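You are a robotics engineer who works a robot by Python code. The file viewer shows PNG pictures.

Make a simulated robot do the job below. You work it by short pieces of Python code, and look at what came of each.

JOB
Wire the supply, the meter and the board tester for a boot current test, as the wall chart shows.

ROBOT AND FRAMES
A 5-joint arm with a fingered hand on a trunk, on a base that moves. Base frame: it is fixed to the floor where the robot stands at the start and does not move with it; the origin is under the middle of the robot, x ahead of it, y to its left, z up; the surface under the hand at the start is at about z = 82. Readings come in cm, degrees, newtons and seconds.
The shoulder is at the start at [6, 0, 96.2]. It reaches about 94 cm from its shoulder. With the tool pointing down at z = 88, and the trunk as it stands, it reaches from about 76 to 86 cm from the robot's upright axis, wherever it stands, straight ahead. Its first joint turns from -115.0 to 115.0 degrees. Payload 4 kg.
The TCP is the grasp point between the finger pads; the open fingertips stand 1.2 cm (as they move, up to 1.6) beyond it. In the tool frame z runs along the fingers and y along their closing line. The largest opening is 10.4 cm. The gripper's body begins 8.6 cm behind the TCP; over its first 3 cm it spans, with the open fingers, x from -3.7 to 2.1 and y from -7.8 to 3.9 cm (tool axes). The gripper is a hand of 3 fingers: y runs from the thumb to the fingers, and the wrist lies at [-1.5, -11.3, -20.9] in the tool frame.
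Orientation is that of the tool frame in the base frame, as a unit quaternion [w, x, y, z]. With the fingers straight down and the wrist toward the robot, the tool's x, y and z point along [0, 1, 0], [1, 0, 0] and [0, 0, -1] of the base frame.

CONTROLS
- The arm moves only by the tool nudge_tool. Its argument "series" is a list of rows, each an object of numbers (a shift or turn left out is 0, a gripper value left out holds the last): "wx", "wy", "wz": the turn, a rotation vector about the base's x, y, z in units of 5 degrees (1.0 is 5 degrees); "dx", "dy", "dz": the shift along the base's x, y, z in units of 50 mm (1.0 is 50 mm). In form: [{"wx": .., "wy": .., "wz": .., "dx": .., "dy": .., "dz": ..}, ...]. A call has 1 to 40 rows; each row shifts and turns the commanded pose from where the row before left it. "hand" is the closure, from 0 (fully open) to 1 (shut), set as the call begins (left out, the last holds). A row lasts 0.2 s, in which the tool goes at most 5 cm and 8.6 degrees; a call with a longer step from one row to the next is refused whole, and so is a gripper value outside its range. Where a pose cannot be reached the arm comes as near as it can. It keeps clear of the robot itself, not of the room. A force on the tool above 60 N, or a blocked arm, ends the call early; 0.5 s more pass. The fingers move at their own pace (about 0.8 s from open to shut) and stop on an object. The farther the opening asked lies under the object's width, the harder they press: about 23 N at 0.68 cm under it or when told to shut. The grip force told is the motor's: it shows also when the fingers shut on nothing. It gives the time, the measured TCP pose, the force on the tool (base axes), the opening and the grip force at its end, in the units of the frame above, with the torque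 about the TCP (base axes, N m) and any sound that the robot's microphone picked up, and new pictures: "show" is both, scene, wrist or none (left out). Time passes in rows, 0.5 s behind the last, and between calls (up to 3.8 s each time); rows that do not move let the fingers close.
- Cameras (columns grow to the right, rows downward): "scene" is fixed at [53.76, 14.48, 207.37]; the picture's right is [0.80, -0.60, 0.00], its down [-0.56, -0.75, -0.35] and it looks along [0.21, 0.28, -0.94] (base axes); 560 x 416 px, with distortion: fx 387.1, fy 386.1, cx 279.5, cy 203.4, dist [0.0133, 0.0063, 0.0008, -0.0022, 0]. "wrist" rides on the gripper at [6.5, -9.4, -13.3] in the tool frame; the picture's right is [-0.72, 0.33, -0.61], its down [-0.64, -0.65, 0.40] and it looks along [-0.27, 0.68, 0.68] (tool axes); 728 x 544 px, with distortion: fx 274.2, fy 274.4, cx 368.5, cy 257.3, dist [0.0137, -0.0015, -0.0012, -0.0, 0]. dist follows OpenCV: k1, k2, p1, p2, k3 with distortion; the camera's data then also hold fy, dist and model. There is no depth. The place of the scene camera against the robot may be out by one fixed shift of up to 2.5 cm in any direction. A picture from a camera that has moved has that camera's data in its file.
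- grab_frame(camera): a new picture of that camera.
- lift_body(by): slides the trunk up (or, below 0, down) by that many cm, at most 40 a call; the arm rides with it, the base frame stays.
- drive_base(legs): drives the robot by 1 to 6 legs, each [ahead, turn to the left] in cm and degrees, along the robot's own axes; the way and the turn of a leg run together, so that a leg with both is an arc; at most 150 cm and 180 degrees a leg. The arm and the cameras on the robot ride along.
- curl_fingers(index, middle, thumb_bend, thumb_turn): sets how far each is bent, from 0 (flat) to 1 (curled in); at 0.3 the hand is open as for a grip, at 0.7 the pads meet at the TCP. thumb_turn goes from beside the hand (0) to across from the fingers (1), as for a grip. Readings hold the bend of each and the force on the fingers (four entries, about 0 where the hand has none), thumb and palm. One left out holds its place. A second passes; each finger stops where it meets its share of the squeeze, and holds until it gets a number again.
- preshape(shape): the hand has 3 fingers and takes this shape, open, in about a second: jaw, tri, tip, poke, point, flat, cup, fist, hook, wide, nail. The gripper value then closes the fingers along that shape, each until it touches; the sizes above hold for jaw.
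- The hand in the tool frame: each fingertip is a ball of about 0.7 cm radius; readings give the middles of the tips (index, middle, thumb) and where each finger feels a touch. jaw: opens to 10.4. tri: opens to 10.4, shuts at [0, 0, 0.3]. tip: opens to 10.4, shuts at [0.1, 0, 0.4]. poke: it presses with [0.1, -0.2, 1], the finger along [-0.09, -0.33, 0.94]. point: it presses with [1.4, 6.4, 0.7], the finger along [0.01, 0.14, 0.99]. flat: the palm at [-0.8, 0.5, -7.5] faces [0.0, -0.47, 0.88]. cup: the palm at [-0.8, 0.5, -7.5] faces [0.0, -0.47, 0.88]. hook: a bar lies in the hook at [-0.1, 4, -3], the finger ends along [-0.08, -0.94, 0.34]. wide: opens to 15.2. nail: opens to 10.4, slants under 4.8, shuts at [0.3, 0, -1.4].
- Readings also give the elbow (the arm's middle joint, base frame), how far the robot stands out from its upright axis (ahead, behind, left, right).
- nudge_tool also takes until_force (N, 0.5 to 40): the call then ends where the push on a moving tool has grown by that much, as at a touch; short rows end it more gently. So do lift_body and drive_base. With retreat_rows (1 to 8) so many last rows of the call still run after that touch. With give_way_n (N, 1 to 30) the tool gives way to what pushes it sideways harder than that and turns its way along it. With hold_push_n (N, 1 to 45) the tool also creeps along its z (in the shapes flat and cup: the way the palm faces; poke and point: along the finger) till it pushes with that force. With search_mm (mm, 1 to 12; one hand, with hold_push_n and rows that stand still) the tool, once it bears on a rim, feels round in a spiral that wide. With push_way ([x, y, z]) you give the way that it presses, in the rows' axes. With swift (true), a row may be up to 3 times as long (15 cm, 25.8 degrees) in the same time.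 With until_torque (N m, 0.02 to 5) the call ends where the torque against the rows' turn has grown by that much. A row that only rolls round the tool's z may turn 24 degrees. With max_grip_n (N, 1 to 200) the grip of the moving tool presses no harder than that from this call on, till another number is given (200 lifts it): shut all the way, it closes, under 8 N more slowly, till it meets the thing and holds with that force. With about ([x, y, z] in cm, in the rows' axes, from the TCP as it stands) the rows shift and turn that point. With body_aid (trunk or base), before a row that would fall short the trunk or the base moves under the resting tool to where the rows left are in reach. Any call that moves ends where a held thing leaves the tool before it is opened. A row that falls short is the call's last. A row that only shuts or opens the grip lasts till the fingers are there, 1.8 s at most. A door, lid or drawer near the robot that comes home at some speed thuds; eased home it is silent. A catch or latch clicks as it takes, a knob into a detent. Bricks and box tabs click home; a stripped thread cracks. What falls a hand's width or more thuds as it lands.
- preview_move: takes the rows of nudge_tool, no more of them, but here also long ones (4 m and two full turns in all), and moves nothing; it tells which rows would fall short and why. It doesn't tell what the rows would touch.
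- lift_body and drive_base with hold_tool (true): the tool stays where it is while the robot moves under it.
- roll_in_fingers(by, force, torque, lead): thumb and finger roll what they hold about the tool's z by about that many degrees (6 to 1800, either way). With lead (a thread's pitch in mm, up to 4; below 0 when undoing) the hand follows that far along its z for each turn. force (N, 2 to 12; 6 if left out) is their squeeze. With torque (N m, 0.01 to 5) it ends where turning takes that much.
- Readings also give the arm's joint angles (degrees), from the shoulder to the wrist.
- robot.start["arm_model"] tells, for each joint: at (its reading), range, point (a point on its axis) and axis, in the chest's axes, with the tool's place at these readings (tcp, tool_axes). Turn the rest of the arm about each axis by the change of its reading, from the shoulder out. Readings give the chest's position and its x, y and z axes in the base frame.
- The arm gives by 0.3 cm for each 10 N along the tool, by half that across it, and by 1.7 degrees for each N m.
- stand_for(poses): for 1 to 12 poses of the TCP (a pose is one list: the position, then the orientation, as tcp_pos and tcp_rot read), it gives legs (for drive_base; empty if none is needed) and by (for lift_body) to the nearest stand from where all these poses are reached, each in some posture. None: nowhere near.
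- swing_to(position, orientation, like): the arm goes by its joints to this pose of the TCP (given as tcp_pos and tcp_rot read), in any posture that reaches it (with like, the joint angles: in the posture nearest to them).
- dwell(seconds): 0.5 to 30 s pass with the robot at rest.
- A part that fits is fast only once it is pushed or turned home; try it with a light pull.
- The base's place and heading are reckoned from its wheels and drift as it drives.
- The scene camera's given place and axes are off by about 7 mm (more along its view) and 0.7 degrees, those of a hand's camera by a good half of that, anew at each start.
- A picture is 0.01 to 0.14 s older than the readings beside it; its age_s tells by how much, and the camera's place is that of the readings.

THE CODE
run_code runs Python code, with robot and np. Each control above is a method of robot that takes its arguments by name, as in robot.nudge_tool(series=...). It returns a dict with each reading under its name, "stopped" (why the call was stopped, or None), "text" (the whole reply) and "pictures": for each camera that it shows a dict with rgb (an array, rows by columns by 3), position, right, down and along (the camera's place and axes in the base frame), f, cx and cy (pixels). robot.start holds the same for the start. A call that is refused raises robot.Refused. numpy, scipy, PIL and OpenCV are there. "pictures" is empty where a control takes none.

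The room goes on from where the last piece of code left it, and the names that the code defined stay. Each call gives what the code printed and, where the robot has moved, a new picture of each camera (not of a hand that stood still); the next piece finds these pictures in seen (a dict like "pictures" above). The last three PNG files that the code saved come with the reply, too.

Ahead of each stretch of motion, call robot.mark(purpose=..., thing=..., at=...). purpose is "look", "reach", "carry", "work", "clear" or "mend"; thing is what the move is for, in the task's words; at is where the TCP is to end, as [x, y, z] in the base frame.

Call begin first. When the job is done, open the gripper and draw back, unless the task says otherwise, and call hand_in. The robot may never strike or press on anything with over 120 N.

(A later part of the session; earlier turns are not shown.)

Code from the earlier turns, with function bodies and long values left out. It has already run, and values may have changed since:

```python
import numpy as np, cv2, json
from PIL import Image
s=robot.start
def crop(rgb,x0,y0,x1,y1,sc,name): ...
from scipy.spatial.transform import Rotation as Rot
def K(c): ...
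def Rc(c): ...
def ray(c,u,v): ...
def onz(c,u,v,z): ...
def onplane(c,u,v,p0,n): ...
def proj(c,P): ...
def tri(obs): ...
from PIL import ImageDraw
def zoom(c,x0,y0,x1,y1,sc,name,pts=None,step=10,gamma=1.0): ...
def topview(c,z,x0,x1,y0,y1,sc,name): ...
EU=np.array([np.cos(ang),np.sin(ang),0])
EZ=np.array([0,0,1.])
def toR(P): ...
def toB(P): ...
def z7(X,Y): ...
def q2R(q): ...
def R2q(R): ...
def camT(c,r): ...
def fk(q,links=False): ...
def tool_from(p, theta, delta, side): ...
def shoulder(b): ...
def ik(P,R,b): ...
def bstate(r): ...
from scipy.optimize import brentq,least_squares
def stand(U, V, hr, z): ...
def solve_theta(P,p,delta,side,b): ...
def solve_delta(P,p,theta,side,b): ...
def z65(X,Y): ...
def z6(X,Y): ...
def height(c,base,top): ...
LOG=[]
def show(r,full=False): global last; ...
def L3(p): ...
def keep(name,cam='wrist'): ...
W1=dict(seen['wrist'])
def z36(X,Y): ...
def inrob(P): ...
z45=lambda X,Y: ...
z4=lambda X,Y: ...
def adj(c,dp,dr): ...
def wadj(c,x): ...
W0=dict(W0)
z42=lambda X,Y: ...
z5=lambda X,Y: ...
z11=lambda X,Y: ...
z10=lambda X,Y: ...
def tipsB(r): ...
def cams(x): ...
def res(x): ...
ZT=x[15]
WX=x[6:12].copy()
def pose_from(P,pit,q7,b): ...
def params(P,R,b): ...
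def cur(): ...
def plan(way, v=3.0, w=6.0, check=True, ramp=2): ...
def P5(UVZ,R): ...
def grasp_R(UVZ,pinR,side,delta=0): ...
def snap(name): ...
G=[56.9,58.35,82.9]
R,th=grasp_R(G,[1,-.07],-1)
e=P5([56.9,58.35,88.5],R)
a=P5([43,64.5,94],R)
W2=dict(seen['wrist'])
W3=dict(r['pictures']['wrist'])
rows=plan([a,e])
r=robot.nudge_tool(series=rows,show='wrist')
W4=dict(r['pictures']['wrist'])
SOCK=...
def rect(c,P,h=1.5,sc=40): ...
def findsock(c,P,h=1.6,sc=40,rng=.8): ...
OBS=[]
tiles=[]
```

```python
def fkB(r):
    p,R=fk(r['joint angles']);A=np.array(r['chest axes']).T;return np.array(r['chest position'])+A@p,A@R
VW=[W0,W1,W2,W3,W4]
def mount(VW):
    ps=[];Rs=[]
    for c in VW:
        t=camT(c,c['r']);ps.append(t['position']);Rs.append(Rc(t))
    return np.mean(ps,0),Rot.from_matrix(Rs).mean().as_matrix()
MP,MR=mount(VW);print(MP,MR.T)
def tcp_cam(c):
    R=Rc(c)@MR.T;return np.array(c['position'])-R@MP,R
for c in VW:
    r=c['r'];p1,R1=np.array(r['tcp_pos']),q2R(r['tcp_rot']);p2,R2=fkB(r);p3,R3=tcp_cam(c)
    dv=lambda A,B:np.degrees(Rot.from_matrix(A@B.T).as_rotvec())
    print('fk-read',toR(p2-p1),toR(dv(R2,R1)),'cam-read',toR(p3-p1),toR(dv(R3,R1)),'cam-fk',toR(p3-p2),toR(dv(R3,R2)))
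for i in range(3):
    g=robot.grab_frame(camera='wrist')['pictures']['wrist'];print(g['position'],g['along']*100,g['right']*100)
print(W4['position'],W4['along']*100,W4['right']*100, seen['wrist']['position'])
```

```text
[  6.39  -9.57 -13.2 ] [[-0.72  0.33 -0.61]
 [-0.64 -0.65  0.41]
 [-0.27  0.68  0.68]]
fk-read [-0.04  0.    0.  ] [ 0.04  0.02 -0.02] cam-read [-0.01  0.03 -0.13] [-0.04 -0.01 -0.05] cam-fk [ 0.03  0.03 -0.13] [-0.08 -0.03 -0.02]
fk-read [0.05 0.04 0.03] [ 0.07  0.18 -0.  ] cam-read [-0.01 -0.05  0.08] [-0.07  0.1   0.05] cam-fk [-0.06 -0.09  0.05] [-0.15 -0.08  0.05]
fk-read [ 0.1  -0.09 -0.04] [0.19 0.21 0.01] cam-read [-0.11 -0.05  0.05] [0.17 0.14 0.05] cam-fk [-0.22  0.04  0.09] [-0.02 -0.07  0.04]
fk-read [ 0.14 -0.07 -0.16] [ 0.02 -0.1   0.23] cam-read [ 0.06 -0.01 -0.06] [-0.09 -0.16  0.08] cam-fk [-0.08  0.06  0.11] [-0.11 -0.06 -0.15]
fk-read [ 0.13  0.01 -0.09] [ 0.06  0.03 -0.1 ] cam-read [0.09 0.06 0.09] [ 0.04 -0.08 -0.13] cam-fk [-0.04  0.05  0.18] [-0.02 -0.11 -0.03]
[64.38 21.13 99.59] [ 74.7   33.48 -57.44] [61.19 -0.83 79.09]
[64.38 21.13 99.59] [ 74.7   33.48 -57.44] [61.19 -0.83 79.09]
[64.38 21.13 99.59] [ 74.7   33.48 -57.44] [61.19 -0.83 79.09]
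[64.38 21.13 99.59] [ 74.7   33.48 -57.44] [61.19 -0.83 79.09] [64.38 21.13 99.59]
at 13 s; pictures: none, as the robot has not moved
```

```python
def fused(c):
    r=c['r'];L=[(np.array(r['tcp_pos']),q2R(r['tcp_rot'])),fkB(r),tcp_cam(c)]
    return np.mean([l[0] for l in L],0),Rot.from_matrix([l[1] for l in L]).mean().as_matrix()
def mkcam(c,P,R,mx):
    d=dict(c);Rm=Rot.from_rotvec(np.radians(mx[3:6])).as_matrix()@MR;Rw=R@Rm
    d['position']=P+R@(MP+mx[:3]);d['right'],d['down'],d['along']=Rw.T;return d
def wc(c,mx=None):
    P,R=c.get('pose') or fused(c);return mkcam(c,P,R,MX if mx is None else mx)
def toolcam(mx=None): return mkcam(W0,np.zeros(3),np.eye(3),MX if mx is None else mx)
def findsock(c,P,h=1.8,sc=40,rng=.8):
    im,A,B=rect(c,P,h,sc);f=cv2.GaussianBlur(im.astype('float32'),(0,0),1.0)
    gx=cv2.Sobel(f,cv2.CV_32F,1,0);gy=cv2.Sobel(f,cv2.CV_32F,0,1)
    t=np.linspace(0,2*np.pi,48,endpoint=False);cs,sn=np.cos(t),np.sin(t)
    def score(p):
        X=((p[0]+h+p[2]*cs)*sc).astype('float32')[None];Y=((h-p[1]+p[2]*sn)*sc).astype('float32')[None]
        g=cv2.remap(gx,X,Y,cv2.INTER_LINEAR)[0]*cs[:,None]+cv2.remap(gy,X,Y,cv2.INTER_LINEAR)[0]*sn[:,None]
        return np.linalg.norm(g.mean(0))
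    best=max(((score((a,b_,r_)),a,b_,r_) for a in np.arange(-rng,rng+.01,.08) for b_ in np.arange(-rng,rng+.01,.08) for r_ in(.8,.88)))
    best=max(((score((a,b_,r_)),a,b_,r_) for a in best[1]+np.arange(-.08,.081,.016) for b_ in best[2]+np.arange(-.08,.081,.016) for r_ in np.arange(.72,1.0,.025)))
    _,a,b_,r_=best;im=im.copy();cv2.circle(im,(int((a+h)*sc),int((h-b_)*sc)),int(r_*sc),(0,255,255),1)
    return proj(c,toB(P)+a*EU+b_*EZ)[0],im,best
MX=WX.copy();OBS=[];tiles=[]
for vn,ks in [('W1',['sM','sE','sP','mA','mC','mV','tP']),('W2',['sM','sE','sP','mA','mC','mV','tP']),('W3',['sE','sP','mA','mC','mV','tP','tM'])]:
    row=[]
    for k in ks:
        uv,im,bs=findsock(wc(globals()[vn]),SOCK[k]);OBS.append((vn,k,*uv));row.append(im);print(vn,k,uv,np.round(bs,2))
    tiles.append(np.hstack(row))
Image.fromarray(np.vstack(tiles)).save('a.png')
# table specks: dark blobs, matched between views through the table plane
def specks(c):
    g=cv2.cvtColor(np.asarray(c['rgb']),cv2.COLOR_RGB2GRAY).astype('float32')
    d=cv2.GaussianBlur(g,(0,0),3.5)-cv2.GaussianBlur(g,(0,0),1.0);bg=cv2.medianBlur(g.astype('uint8'),15).astype('float32')
    sd=cv2.morphologyEx(bg,cv2.MORPH_GRADIENT,np.ones((15,15)));mx=cv2.dilate(d,np.ones((7,7)))
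    out=[]
    for v,u in zip(*np.where((d==mx)&(d>4)&(bg>120)&(sd<22))):
        if not(4<u<723 and 4<v<539): continue
        w=np.clip(d[v-2:v+3,u-2:u+3]-.3*d[v,u],0,None);yy,xx=np.mgrid[-2:3,-2:3]
        uv=(u+(w*xx).sum()/w.sum(),v+(w*yy).sum()/w.sum());P=toR(onz(wc(c),*uv,ZT))
        if -4<P[0]<72 and 55<P[1]<90: out.append((uv,P))
    return out
SP={vn:specks(globals()[vn]) for vn in('W1','W2','W3','W4')}
for vn in SP: print(vn,[tuple(np.round(p[:2],1).tolist()) for uv,p in SP[vn]])
```

```text
W1 sM [138.23  93.11] [56.09 -0.   -0.11  0.77]
W1 sE [168.31 130.99] [54.92 -0.08 -0.11  0.97]
W1 sP [197.39 167.8 ] [67.43 -0.06 -0.13  0.97]
W1 mA [240.14 221.78] [105.04   0.21  -0.08   0.82]
W1 mC [267.32 256.16] [142.14   0.14  -0.08   0.82]
W1 mV [293.6  289.63] [105.52   0.11  -0.1    0.82]
W1 tP [336.65 344.63] [43.63  0.13 -0.13  0.97]
W2 sM [139.35  92.36] [58.54  0.19  0.05  0.77]
W2 sE [169.47 130.18] [55.16  0.08  0.06  0.95]
W2 sP [198.44 167.05] [66.05  0.05  0.03  0.95]
W2 mA [241.33 221.28] [105.6    0.29   0.08   0.82]
W2 mC [268.34 255.64] [141.2    0.18   0.06   0.82]
W2 mV [294.73 289.28] [104.68   0.13   0.05   0.82]
W2 tP [337.81 344.22] [41.92  0.08  0.03  0.95]
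W3 sE [248.98   7.86] [76.52 -0.85  0.88  0.72]
W3 sP [268.12  54.71] [70.13  0.05 -0.11  0.97]
W3 mA [295.09 100.65] [111.03   0.3   -0.05   0.8 ]
W3 mC [311.99 129.52] [154.17   0.19  -0.05   0.8 ]
W3 mV [328.52 157.76] [115.3    0.16  -0.05   0.8 ]
W3 tP [355.06 203.45] [50.47  0.11 -0.08  0.97]
W3 tM [374.16 236.2 ] [36.11  0.19 -0.1   0.74]
W1 [(0.2, 87.7), (9.0, 87.6), (31.9, 82.6)]
W2 [(-0.3, 88.1), (9.1, 87.8), (31.9, 82.7)]
W3 [(11.2, 81.5), (12.5, 81.6), (16.1, 70.3), (17.9, 77.9), (24.7, 68.1), (51.1, 81.9), (31.0, 60.9), (46.4, 72.2), (45.9, 69.2), (48.1, 70.2), (44.8, 66.6), (45.3, 66.5), (46.4, 66.3), (41.3, 62.9), (47.2, 66.2)]
W4 [(46.3, 85.0), (41.2, 63.0), (43.5, 69.8), (46.3, 72.3), (45.8, 69.2), (42.5, 59.7), (43.0, 60.1), (48.1, 70.3), (56.8, 68.4), (58.0, 68.3), (58.5, 68.3), (57.0, 59.8), (58.1, 59.9)]
at 13 s; pictures: a.png
```

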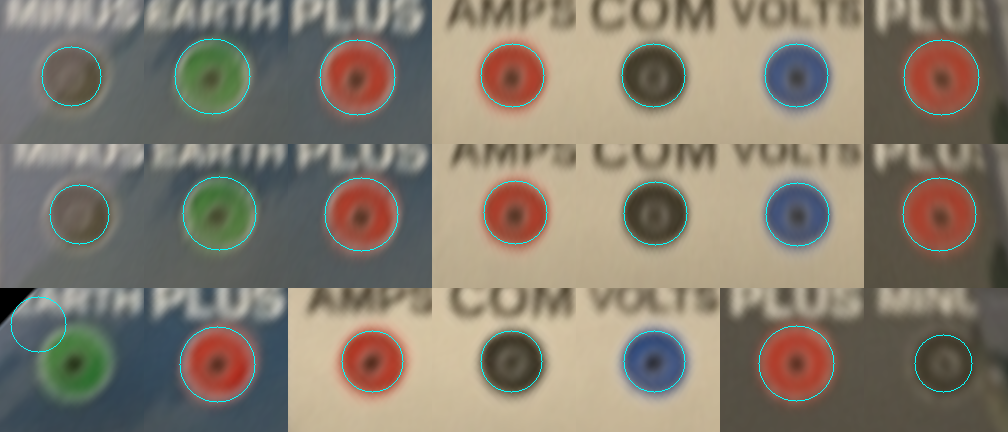

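```python
OBS=[o for o in OBS if not(o[0]=='W3' and o[1]=='sE')]+[('W3','sE',250.04,23.14)]
def near(vn,uvR): 
    uv,P=min(SP[vn],key=lambda t:np.hypot(*(t[1][:2]-uvR)));return uv
for nm,pos,vs in[('k1',(9,87.7),['W1','W2']),('k2',(31.9,82.6),['W1','W2']),('k3',(46.4,72.2),['W3','W4']),('k4',(45.9,69.2),['W3','W4']),('k5',(48.1,70.2),['W3','W4']),('k6',(41.3,62.9),['W3','W4']),('k7',(17.9,77.9),['W3'])]:
    for vn in vs: OBS.append((vn,nm,*near(vn,np.array(pos))))
OBS+=[('W1','k7',*z4(183,782)),('W3','k2',318.7,271.2)]
zb=lambda X,Y:(X/7+314.5,Y/7+224.5)
TIPOBS=[(W4['r']['fingertips'][0],zb(377,313),.6),(W4['r']['fingertips'][1],zb(497,411),.6),(W4['r']['fingertips'][2],zb(175,880),2.),(s['fingertips'][0],z4(968,212),1.)]
def bundle(OBS,verbose=True):
    global MX,PTS,ZT
    vs=sorted({o[0] for o in OBS});ps=sorted({o[1] for o in OBS});V={v:globals()[v] for v in vs};F={v:fused(V[v]) for v in vs}
    def init(p):
        if p in SOCK: return toB(SOCK[p])
        o=[o for o in OBS if o[1]==p][0];return onz(wc(V[o[0]]),o[2],o[3],ZT)
    x0=np.concatenate([MX,[ZT,90,86.2],np.zeros(6*len(vs))]+[init(p) for p in ps]);n0=9+6*len(vs)
    def poses(x): return {v:(F[v][0]+x[9+6*i:12+6*i],Rot.from_rotvec(np.radians(x[12+6*i:15+6*i])).as_matrix()@F[v][1]) for i,v in enumerate(vs)}
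    def res(x):
        r=[x[:3]/.3,x[3:6]/.3,[(x[6]-82)/.5],x[9:n0]/np.tile([.05,.05,.05,.08,.08,.08],len(vs))];Pz=poses(x)
        C={v:mkcam(V[v],*Pz[v],x[:6]) for v in vs};X=x[n0:].reshape(-1,3)
        for v in vs:
            oo=[o for o in OBS if o[0]==v];r.append((proj(C[v],X[[ps.index(o[1]) for o in oo]])-np.array([o[2:] for o in oo])).ravel()/.3)
        for p,P in zip(ps,X):
            if p in SOCK: r.append([(toR(P)[1]-x[7])/.08,(P[2]-x[8])/.04])
            elif p[0]=='k': r.append([(P[2]-x[6])/.02])
        T=toolcam(x[:6])
        for P,uv,sg in TIPOBS: r.append((proj(T,P)[0]-uv)/sg)
        return np.concatenate([np.ravel(a) for a in r])
    sol=least_squares(res,x0,loss='soft_l1');x=sol.x;MX=x[:6];ZT=x[6]
    cov=np.linalg.inv(sol.jac.T@sol.jac);sd=np.sqrt(np.diag(cov))
    for v,p in poses(x).items(): V[v]['pose']=p
    PTS={p:toR(P) for p,P in zip(ps,x[n0:].reshape(-1,3))}
    for p in SOCK:
        if p in PTS: SOCK[p]=PTS[p]
    if verbose:
        print('cost',sol.cost,'MX',MX,'sd',sd[:9],'ZT,V,Zs',x[6:9]);print('tip res',res(x)[-2*len(TIPOBS):])
        for p in ps:
            if p in SOCK: print(p,PTS[p],sd[n0+3*ps.index(p):][:3])
bundle(OBS)
zc=lambda X,Y:(X/11+109.5,Y/11+284.5);zd=lambda X,Y:(X/5+199.5,Y/5+199.5)
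c=wc(W3)
for h in(1.2,1.4): print(h,[toR(onz(c,*zc(*p),ZT+h))[:2] for p in[(228,410),(447,322),(655,690),(452,800)]],'tip',toR(onz(c,*zc(190,145),ZT+h/2)),'relief',toR(onz(c,*zc(622,900),ZT+h/2)))
print('bottom',[toR(onz(c,*zc(*p),ZT))[:2] for p in[(203,448),(420,812)]])
c=wc(W4)
for h in(1.2,1.4): print(h,[toR(onz(c,*zd(*p),ZT+h))[:2] for p in[(507,481),(616,595),(584,651),(472,538)]],'tip',toR(onz(c,*zd(642,680),ZT+h/2)))
print('bottom',[toR(onz(c,*zd(*p),ZT))[:2] for p in[(433,538),(540,650)]])
```

```text
cost 228.42965243779923 MX [-0.07 -0.1   0.2  -0.09 -0.11 -0.07] sd [0.09 0.13 0.14 0.14 0.15 0.12 0.18 0.18 0.18] ZT,V,Zs [82.03 90.09 86.14]
tip res [-0.02 -0.03  0.37 -0.78  0.08  0.81 -1.03  1.13]
mA [12.92 90.1  86.14] [0.11 0.16 0.19]
mC [16.74 90.1  86.14] [0.11 0.16 0.18]
mV [20.56 90.09 86.14] [0.12 0.15 0.18]
sE [ 3.28 90.11 86.14] [0.11 0.18 0.19]
sM [-0.53 90.1  86.14] [0.13 0.18 0.19]
sP [ 7.1  90.1  86.13] [0.11 0.17 0.19]
tM [31.75 90.08 86.13] [0.14 0.16 0.18]
tP [26.98 90.08 86.14] [0.13 0.15 0.18]
1.2 [array([27.58, 66.02]), array([27.69, 67.11]), array([30.3 , 66.88]), array([30.24, 65.79])] tip [25.96 66.73 82.63] relief [31.32 66.27 82.63]
1.4 [array([27.6 , 65.98]), array([27.71, 67.07]), array([30.3 , 66.84]), array([30.23, 65.76])] tip [25.98 66.71 82.73] relief [31.32 66.25 82.73]
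bottom [array([27.6 , 66.03]), array([30.21, 65.84])]
1.2 [array([55.65, 59.1 ]), array([58.33, 58.93]), array([58.24, 57.87]), array([55.61, 58.05])] tip [59.98 58.47 82.63]
1.4 [array([55.54, 58.97]), array([58.19, 58.81]), array([58.09, 57.76]), array([55.5 , 57.94])] tip [59.9  58.42 82.73]
bottom [array([55.72, 58.28]), array([58.34, 58.03])]
at 13 s; pictures: none, as the robot has not moved
```

```python
for o in OBS:
    e_=proj(wc(globals()[o[0]]),toB(PTS[o[1]]))[0]-o[2:]
    if np.abs(e_).max()>.7: print(o,e_)
r=robot.preshape(shape='tip');show(r,True)
```

```text
('W3', 'k7', np.float64(211.627802416878), np.float64(171.1081433176635)) [41.31 25.77]
t 14.3 tcpR [56.73 58.25 88.64] F_R [-0.64  0.33  1.  ] T [0.01, 0.01, 0.0] w 9.1 grip 0.1 stopped None
  q [-28.5, 61.6, 0.0, 142.1, 0.0, -63.7, -25.7] base [45.57, 3.47, 8.6] chest z 130.15 ff [0.1, 0.0, 0.0, 0.0, 0.0, 0.1] tips [[0.09, 5.79, 0.19], [-0.97, -0.23, -4.46], [0.06, -5.93, 0.14]]
time_s: 14.3
tcp_pos: [77.73, 23.85, 88.64]
tcp_rot: [0.136, 0.278, 0.95, -0.039]
wrist_force: [-0.4, 0.6, 1.0]
ft_torque: [0.01, 0.01, 0.0]
gripper_width: 9.1
grip_force: 0.1
shape: tip
bend: [0.32, 0.91, 0.34, 0.98]
finger forces: [0.1, 0.0, 0.0, 0.0, 0.0, 0.1]
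fingertips: [[0.09, 5.79, 0.19], [-0.97, -0.23, -4.46], [0.06, -5.93, 0.14]]
joint angles: [-28.5, 61.6, 0.0, 142.1, 0.0, -63.7, -25.7]
elbow: [76.61, 23.18, 142.99]
trunk travel left (down, up): [-81.5, 17.5]
robot x, y, heading: [45.57, 3.47, 8.6]
stands out: [41.8, 28.6, 32.6, 32.6]
chest position: [45.49, 3.18, 130.15]
chest axes: [[0.989, 0.1476, 0.0], [-0.1476, 0.989, -0.0001], [0.0, 0.0001, 1.0]]
at 14 s; pictures: scene, wrist
```

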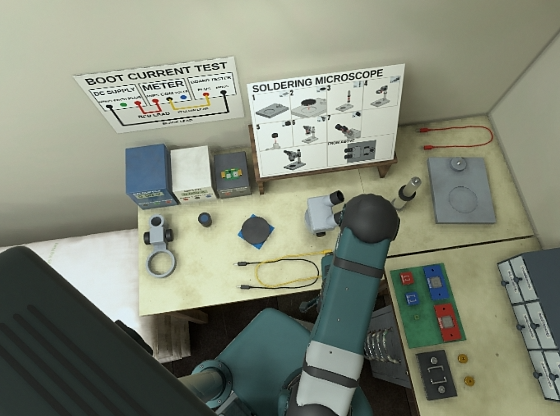

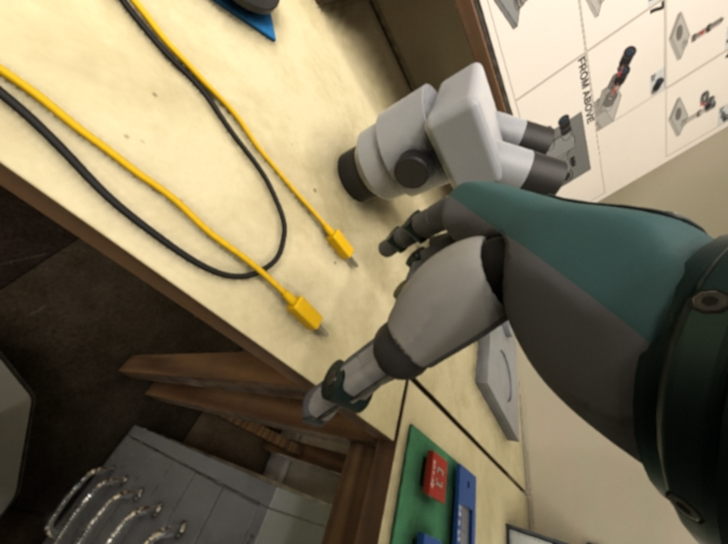

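```python
OBS=[o for o in OBS if o[1]!='k7'];bundle(OBS)
# plug model: origin at the front face centre, axis toward the pin
PL,PW,PH,PIN=2.65,1.1,1.15,1.65
def plug_pts(F,p,up):
    p=np.array(p,float);p/=np.linalg.norm(p);l=np.cross(up,p);l/=np.linalg.norm(l);u=np.cross(p,l)
    C=[F-a*p+b_*PW/2*l+c_*PH/2*u for a in(0,PL) for b_ in(-1,1) for c_ in(-1,1)]
    return np.array(C+[F,F+PIN*p,F-PL*p,F-(PL+1.05)*p])
ED=[(0,1),(1,3),(3,2),(2,0),(4,5),(5,7),(7,6),(6,4),(0,4),(1,5),(2,6),(3,7),(8,9),(10,11)]
def overlay(c,plugs,name,box=None,sc=9,gamma=.7,extra=None,pad=18):
    UV=[proj(c,plug_pts(*p)) for p in plugs];A=np.vstack(UV)
    if box is None: box=[int(A[:,0].min())-pad,int(A[:,1].min())-pad,int(A[:,0].max())+pad,int(A[:,1].max())+pad];sc=min(12,int(1000/max(box[2]-box[0],box[3]-box[1])))
    zoom(c,*box,sc,name,gamma=gamma,pts=extra);im=Image.open(name);d=ImageDraw.Draw(im)
    for uv in UV:
        Q=(uv-np.array(box[:2])+.5)*sc
        for i,j in ED: d.line([*Q[i],*Q[j]],fill=(0,255,255))
    im.save(name)
def tableplug(c,corners):
    # corners: top face, two rear then two front (pixels)
    X=np.array([onz(c,*p,ZT+PH) for p in corners]);p=X[2:].mean(0)-X[:2].mean(0);p/=np.linalg.norm(p)
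    return X.mean(0)+p*PL/2-EZ*PH/2,p,EZ
c=wc(W4);yB=tableplug(c,[zd(507,481),zd(472,538),zd(616,595),zd(584,651)]);print(toR(yB[0]),toR(yB[1]))
yA=tableplug(c,[zd(690,148),zd(662,187),zd(773,252),zd(748,290)]);print(toR(yA[0]),toR(yA[1]))
overlay(c,[yB,yA],'a.png')
TIPC=np.array([.08,0,.4])
def pick_pose(pl,side,back=1.65,delta=0,h=.72):
    C=pl[0]-pl[1]*back;C[2]=ZT+h;P=C.copy()
    for i in range(3):
        th=solve_theta(P,pl[1],delta,side,cur()[2]);R=tool_from(pl[1],th,delta,side);P=C-R@TIPC
    return P,R,th
P,R,th=pick_pose(yB,-1);print(toR(P),th)
```

```text
cost 4.702923363539316 MX [-0.09 -0.1   0.2  -0.09 -0.08 -0.11] sd [0.09 0.13 0.14 0.14 0.15 0.12 0.18 0.18 0.18] ZT,V,Zs [82.02 90.07 86.16]
tip res [-0.03 -0.03  0.37 -0.76  0.03  0.8  -1.01  1.14]
mA [12.93 90.07 86.16] [0.11 0.16 0.18]
mC [16.75 90.07 86.17] [0.11 0.16 0.18]
mV [20.56 90.07 86.17] [0.12 0.15 0.18]
sE [ 3.31 90.07 86.17] [0.11 0.17 0.19]
sM [-0.51 90.06 86.16] [0.13 0.18 0.19]
sP [ 7.12 90.07 86.16] [0.11 0.17 0.19]
tM [31.74 90.05 86.16] [0.14 0.16 0.18]
tP [26.97 90.06 86.16] [0.13 0.15 0.18]
[58.33 58.44 82.59] [ 1.   -0.06  0.  ]
[58.2  66.16 82.59] [ 1.   -0.01  0.  ]
a.png px = (X/6+264.5, Y/6+207.5)
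[56.65 58.54 83.14] 16.002905981221463
at 14 s; pictures: a.png
```

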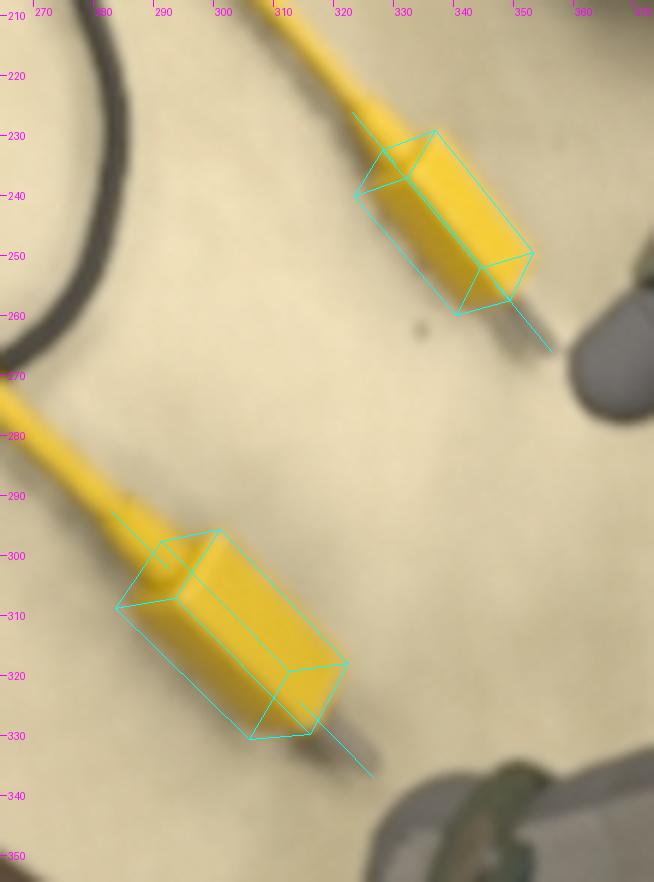

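```python
def do(rows,name=None,**kw):
    r=robot.nudge_tool(series=rows,show='wrist' if name else 'none',**kw);show(r)
    if name:
        c=dict(r['pictures']['wrist']);c['r']=r;globals()[name]=c
    return r
def show(r,full=False):
    global last
    last=r;LOG.append(r)
    print('t',r['time_s'],'tcpR',toR(r['tcp_pos']),'F_R',toR(r['wrist_force']),'T',r['ft_torque'],'w',r['gripper_width'],'grip',r['grip_force'],'stopped',r['stopped'])
    print('  q',r['joint angles'],'base',r['robot x, y, heading'],'chest z',r['chest position'][2],'ff',r['finger forces'],'tips',r['fingertips'])
    for k in r:
        if k not in s and k not in('taken',) and not k.startswith('joints allow'): print('  ',k,r[k])
    if full: print(r['text'])
def cur():
    p2,R2=fkB(last);return (np.array(last['tcp_pos'])+p2)/2,Rot.from_matrix([q2R(last['tcp_rot']),R2]).mean().as_matrix(),bstate(last)
def shift(dR,n):
    d=toB(dR)/5/n;return [dict(dx=float(d[0]),dy=float(d[1]),dz=float(d[2])) for i in range(n)]
robot.mark(purpose='reach',thing='yellow lead, front plug',at=L3(P))
rows=plan([params(P+[0,0,.6],R,cur()[2])],v=1.5)
do(rows,'W5',hand=0.75)
overlay(wc(W5),[yB],'a.png',box=[290,250,410,370],sc=8,extra=proj(toolcam(),last['fingertips']))
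print('err',toR(cur()[0]-P))
```

```text
rows 6 qmin [-28.94  62.34   0.   135.31   0.   -66.02 -25.66  29.86] qmax [-28.53  70.86   0.   141.7    0.   -64.03 -25.49  33.32]
t 16.2 tcpR [56.85 58.58 83.56] F_R [-0.12  0.85 -0.3 ] T [0.0, 0.03, 0.0] w 2.58 grip 0.0 stopped None
  q [-28.8, 71.2, 0.0, 134.9, 0.0, -66.1, -25.5] base [45.57, 3.47, 8.6] chest z 130.15 ff [0.1, 0.0, 0.1, 0.1, 0.1, 0.0] tips [[0.11, 1.12, 0.19], [-0.92, -0.4, -4.9], [0.14, -1.64, 0.11]]
a.png px = (X/8+289.5, Y/8+249.5)
err [0.2  0.04 0.42]
at 16 s; pictures: scene, wrist, a.png
```

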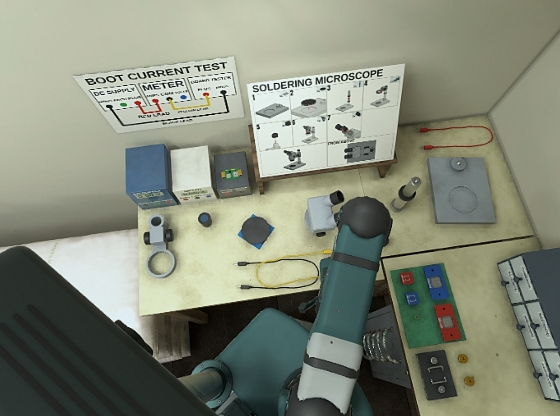

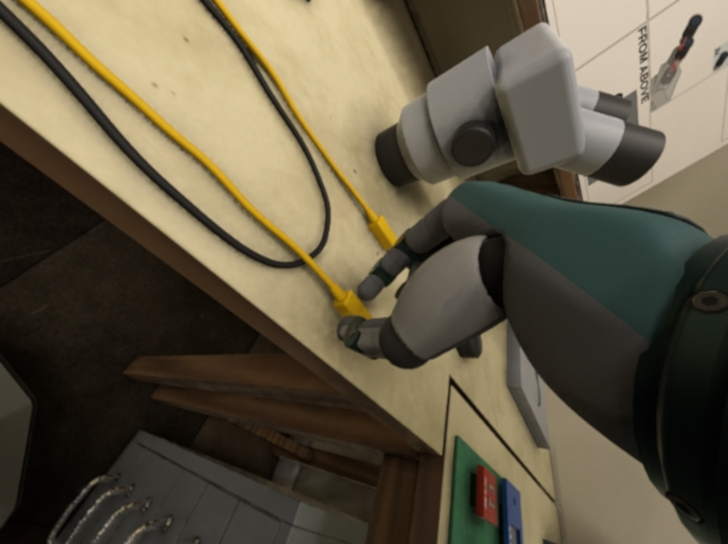

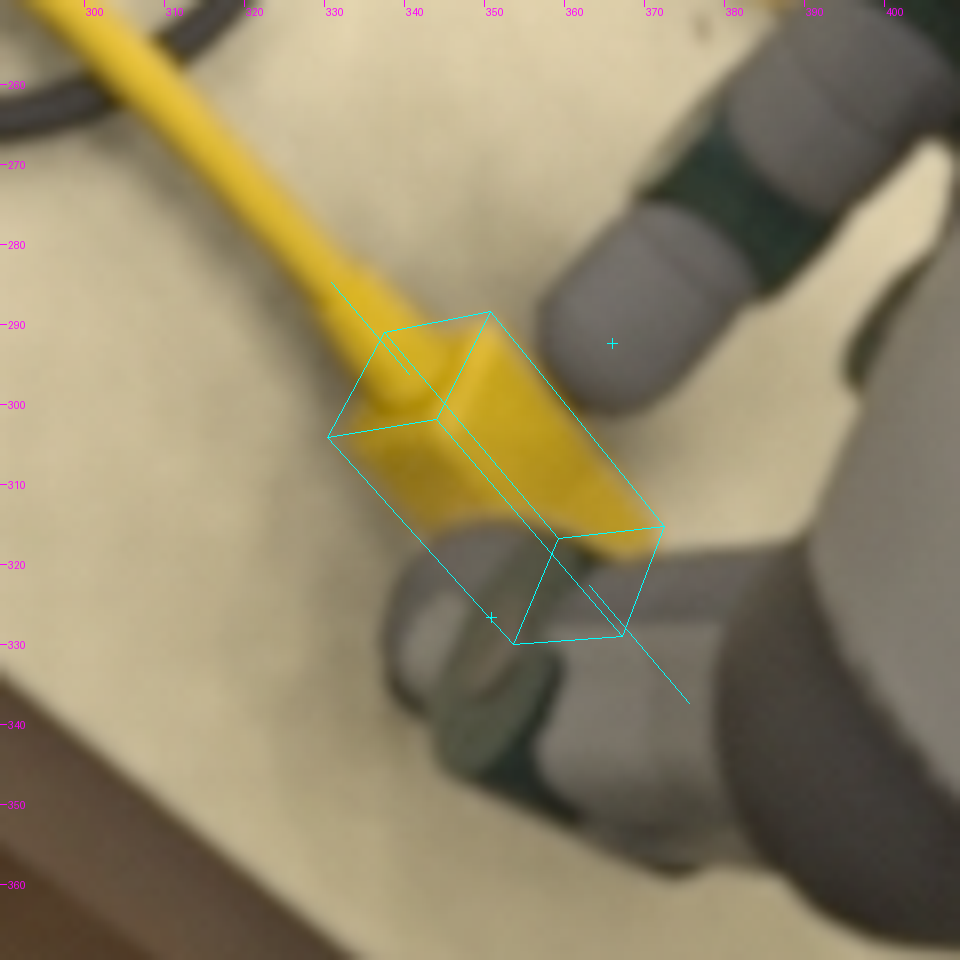

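```python
TIPC=np.array([.12,-.26,.16])
P,R,th=pick_pose(yB,-1,back=1.6);print(toR(P),toR(P-cur()[0]))
d=toR(P-cur()[0])
rows=shift([d[0],d[1],0],1)+shift([0,0,d[2]-.3],7)
do(rows,'W6',hand=0.70,until_force=2.5)
print([toR(t) for t in tipsB(last)])
overlay(wc(W6),[yB],'a.png',box=[290,250,410,370],sc=8,extra=proj(toolcam(),last['fingertips']))
```

```text
[56.82 58.79 82.92] [-0.03  0.21 -0.64]
t 17.9 tcpR [56.75 58.82 83.2 ] F_R [-0.21 -0.46  0.2 ] T [0.05, 0.02, 0.01] w 2.99 grip 0.2 stopped stopped in row 5: the force on the tool changed by as much as was asked; the commanded pose now lies on the row's line, as far along as the tool got
  q [-29.0, 71.7, 0.0, 134.1, 0.0, -65.7, -25.3] base [45.57, 3.47, 8.6] chest z 130.15 ff [0.1, 0.0, 0.0, 0.0, 0.7, 0.0] tips [[0.01, 2.19, 0.4], [-0.92, -0.32, -4.63], [0.04, -2.22, 0.31]]
   touch [None, None, [0.31, -2.64, 1.18]]
   stopped in row 5 the force on the tool changed by as much as was asked; the commanded pose now lies on the row's line, as far along as the tool got
[array([56.99, 61.  , 82.82]), array([56.35, 58.5 , 87.9 ]), array([56.64, 56.6 , 82.88])]
a.png px = (X/8+289.5, Y/8+249.5)
at 18 s; pictures: scene, wrist, a.png
```

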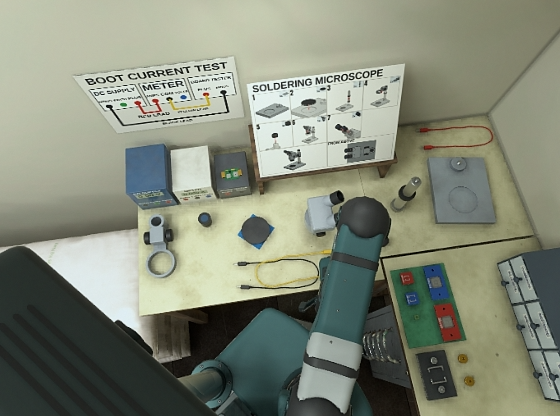

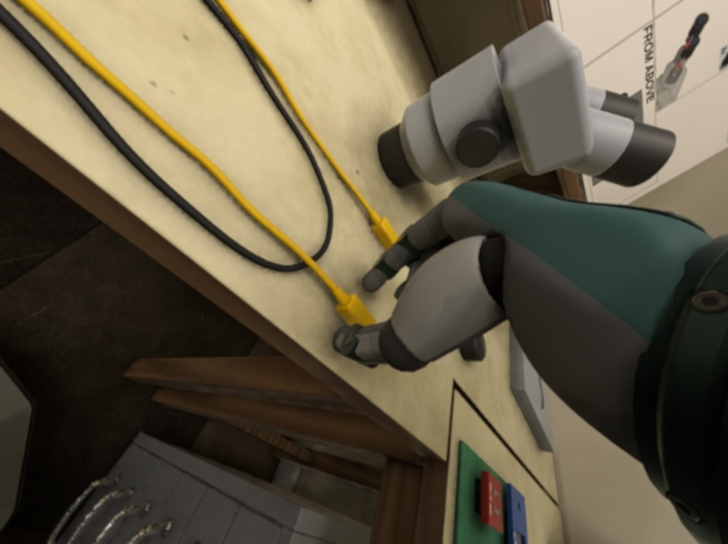

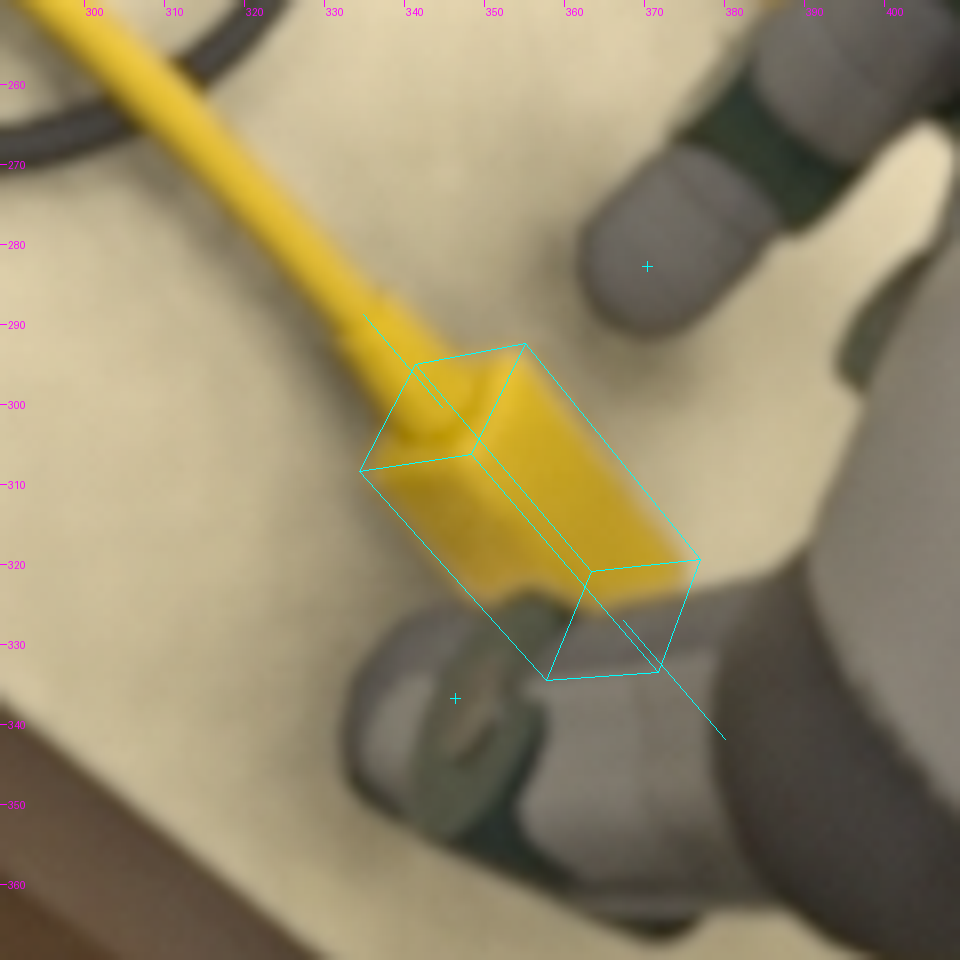

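```python
do(shift([0,-.1,0],1)+shift([0,0,0],1)+shift([0,0,-.3],4),hand=0.80,until_force=2.0)
print([toR(t) for t in tipsB(last)])
do([{}],'W7',hand=1.0)
print([toR(t) for t in tipsB(last)])
overlay(wc(W7),[yB],'a.png',box=[290,250,410,370],sc=8,extra=proj(toolcam(),last['fingertips']))
```

```text
t 19.6 tcpR [56.61 58.79 83.14] F_R [-0.72  0.06  0.7 ] T [-0.01, -0.02, -0.01] w 1.68 grip 2.6 stopped stopped in row 6: the force on the tool changed by as much as was asked; the commanded pose now lies on the row's line, as far along as the tool got
  q [-29.1, 71.9, 0.0, 134.2, 0.0, -66.1, -25.2] base [45.57, 3.47, 8.6] chest z 130.15 ff [0.4, 0.1, 0.0, 0.0, 0.6, 0.1] tips [[0.07, 1.37, 0.22], [-0.88, -0.48, -5.41], [-0.09, -1.28, 0.16]]
   touch [[0.09, 0.92, 0.59], None, [0.14, -1.09, 0.74]]
   stopped in row 6 the force on the tool changed by as much as was asked; the commanded pose now lies on the row's line, as far along as the tool got
[array([56.7 , 60.16, 82.92]), array([55.95, 58.32, 88.58]), array([56.66, 57.5 , 83.  ])]
t 20.6 tcpR [56.61 58.8  83.16] F_R [ 0.3  -0.97  1.5 ] T [0.03, -0.05, 0.01] w 1.17 grip 14.5 stopped None
  q [-29.1, 71.9, 0.0, 134.2, 0.0, -66.2, -25.2] base [45.57, 3.47, 8.6] chest z 130.15 ff [10.7, 0.0, 0.0, 0.1, 9.1, 0.0] tips [[0.13, 1.11, 0.33], [-0.76, -0.27, -5.66], [-0.02, -1.1, 0.16]]
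   mean force [0.06, 0.07, 1.37]
   touch [[0.14, 0.68, 0.53], None, [0.1, -0.56, 0.24]]
[array([56.65, 59.91, 82.81]), array([55.78, 58.55, 88.81]), array([56.6 , 57.7 , 83.01])]
a.png px = (X/8+289.5, Y/8+249.5)
at 21 s; pictures: scene, wrist, a.png
```

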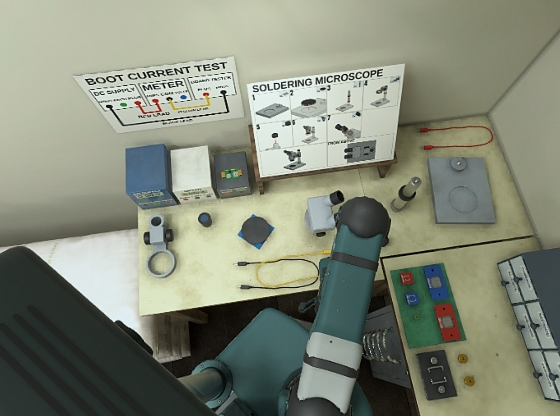

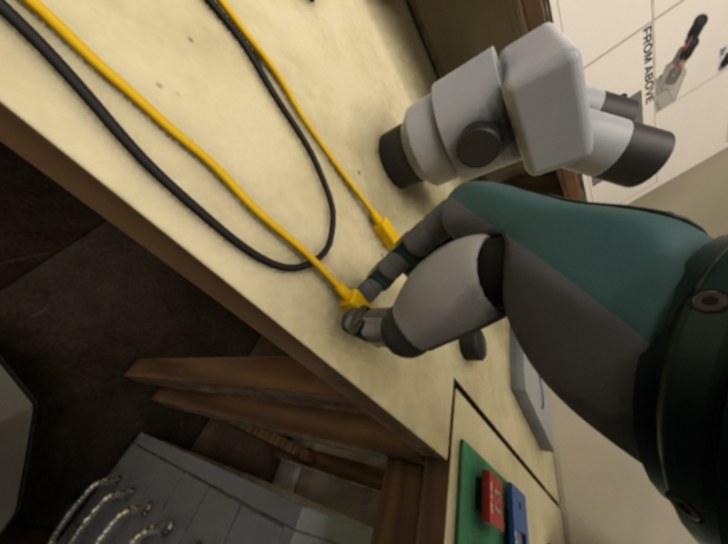

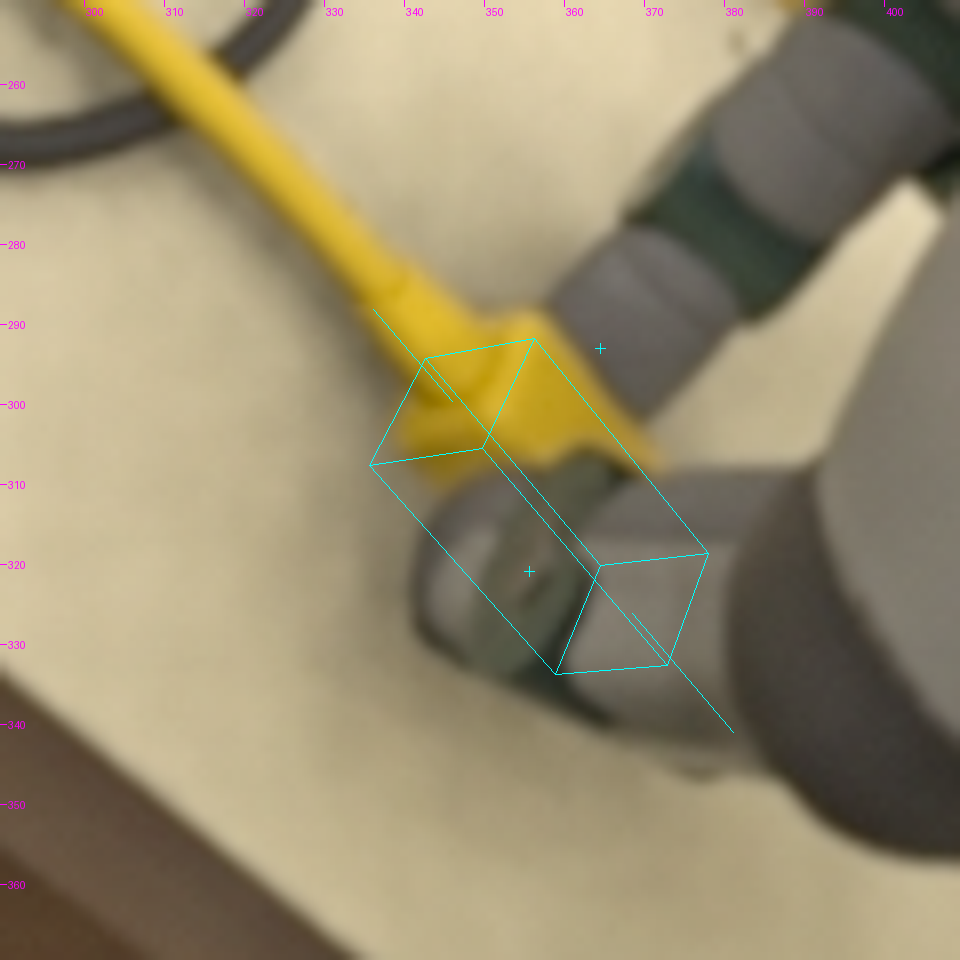

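```python
zoom(W4,330,50,530,210,5,'a.png',step=20,gamma=.7)
zoom(W7,370,10,590,200,5,'b.png',step=20,gamma=.7)
zoom(W3,160,0,320,200,5,'c.png',step=20,gamma=.7)
```

```text
a.png px = (X/5+329.5, Y/5+49.5)
b.png px = (X/5+369.5, Y/5+9.5)
c.png px = (X/5+159.5, Y/5+-0.5)
at 21 s; pictures: a.png, b.png, c.png
```

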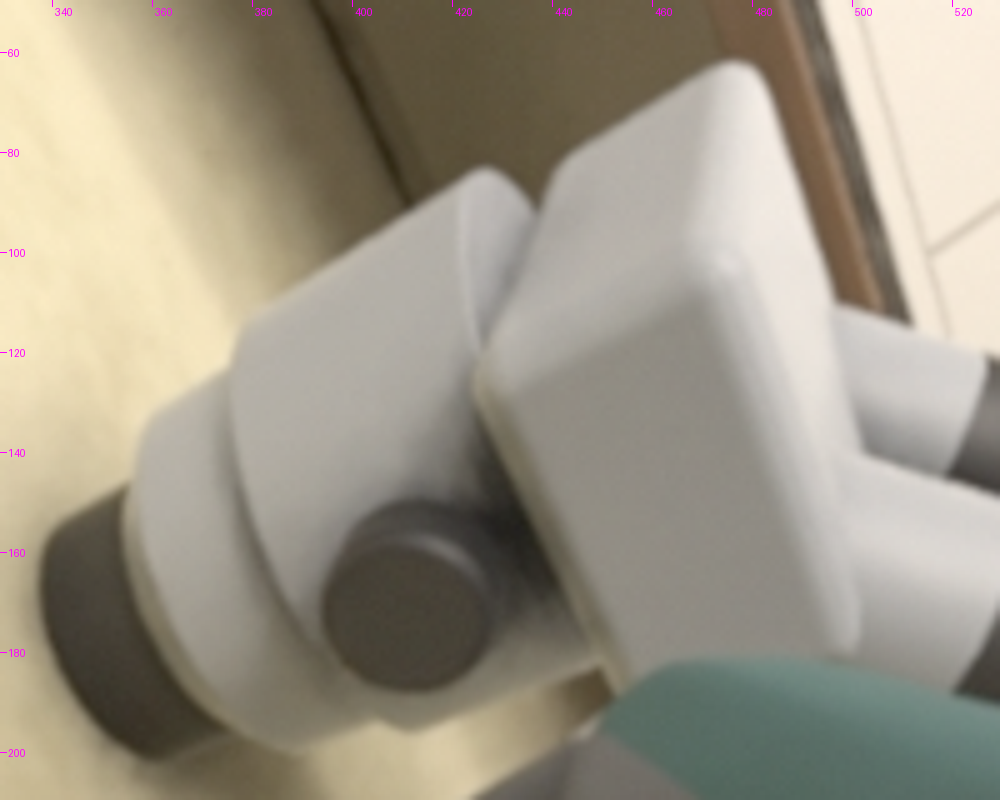

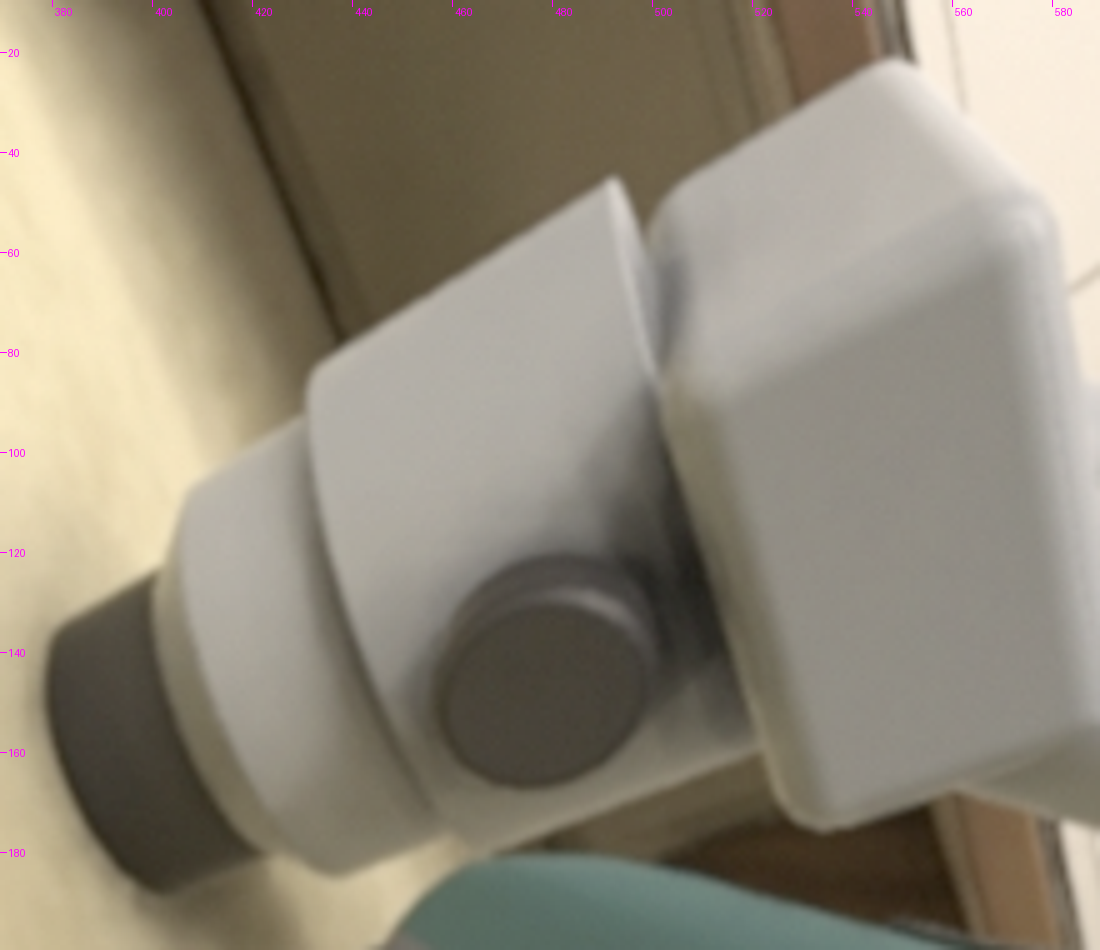

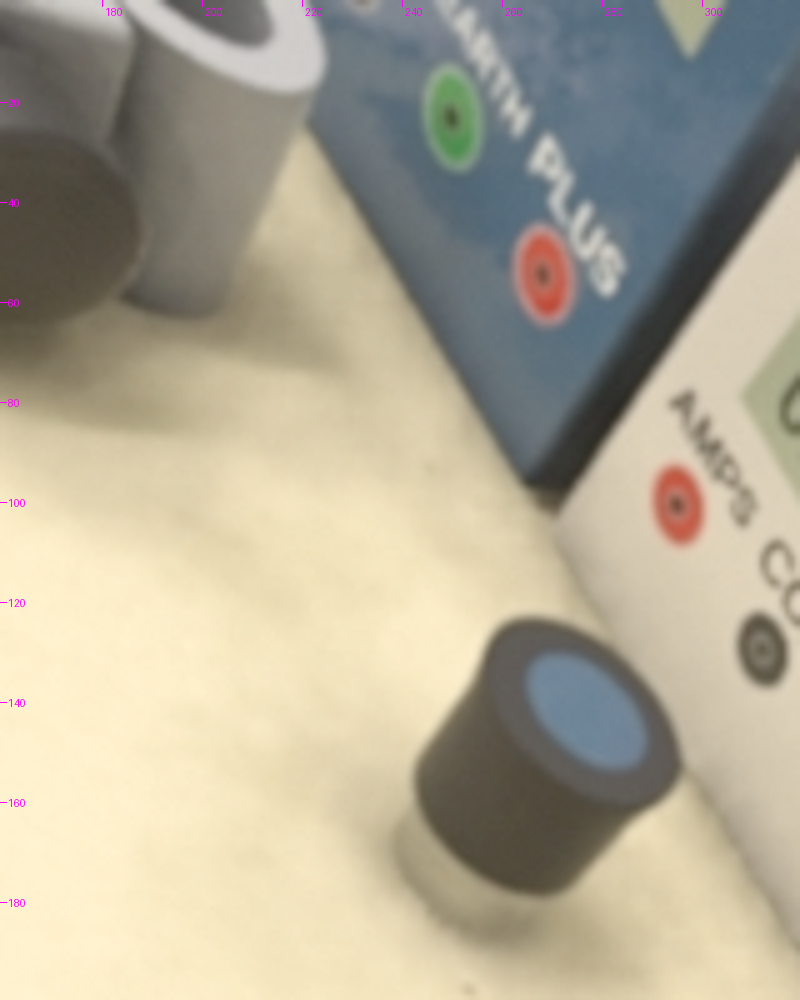

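```python
f4=lambda X,Y:(X/5+329.5,Y/5+49.5);f7=lambda X,Y:(X/5+369.5,Y/5+9.5);f3=lambda X,Y:(X/5+159.5,Y/5-.5)
for n,p4,p7 in[('knob',(408,612),(541,692)),('boxtop',(718,258),(1022,215)),('boxbot',(492,385),(695,398))]:
    P,e_=tri([(wc(W4),*f4(*p4)),(wc(W7),*f7(*p7))]);print(n,toR(P),e_)
P,e_=tri([(wc(W1),*z4(228,556)),(wc(W3),*f3(587,711))]);print('eye',toR(P),e_);EYE=toR(P)
print([np.linalg.norm(toR(onz(wc(W1),*z4(*p),EYE[2]))-EYE) for p in[(368,545),(72,580),(235,433),(210,687)]])
print('barrel',[toR(onz(wc(W3),*f3(*p),ZT)) for p in[(393,845),(430,915),(495,942)]])
cz=87.3
print('collar rim W3',[[toR(onz(wc(W3),*f3(*p),z))[:2] for p in[(326,55),(285,92),(200,68)]] for z in(87,87.5,88)])
print('collar rim W1',[[toR(onz(wc(W1),*z45(*p),z))[:2] for p in[(510,400),(440,290),(440,478),(330,496)]] for z in(87,87.5,88)])
# plug in the tool frame (first guess: as it lay)
P7,R7=fused(W7)
def intool(pl,P,R): return R.T@(pl[0]-P),R.T@pl[1],R.T@pl[2]
h0=intool(yB,P7,R7);print(h0)
```

```text
knob [54.86 70.3  90.49] [0.04 0.04]
boxtop [52.24 70.68 96.48] [0.03 0.03]
boxbot [52.27 70.52 93.2 ] [0.03 0.03]
eye [18.84 81.87 87.86] [0. 0.]
[np.float64(2.052798769424323), np.float64(1.9632165178773329), np.float64(2.0403021078961667), np.float64(1.9767167325085309)]
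barrel [array([18.  , 80.81, 82.02]), array([19.64, 80.65, 82.02]), array([20.53, 81.73, 82.02])]
collar rim W3 [[array([ 3.74, 86.26]), array([ 5.02, 84.56]), array([ 5.05, 82.82])], [array([ 4.4 , 85.64]), array([ 5.64, 83.99]), array([ 5.68, 82.29])], [array([ 5.06, 85.03]), array([ 6.27, 83.41]), array([ 6.3 , 81.76])]]
collar rim W1 [[array([ 4.1 , 85.68]), array([ 2.03, 85.92]), array([ 5.29, 84.13]), array([ 5.33, 82.84])], [array([ 4.49, 85.47]), array([ 2.47, 85.71]), array([ 5.65, 83.96]), array([ 5.69, 82.7 ])], [array([ 4.88, 85.26]), array([ 2.9 , 85.49]), array([ 6.01, 83.78]), array([ 6.05, 82.55])]]
(array([-1.46, -0.22,  1.05]), array([-0.96,  0.  ,  0.27]), array([-0.27,  0.  , -0.96]))
at 21 s; pictures: none, as the robot has not moved
```

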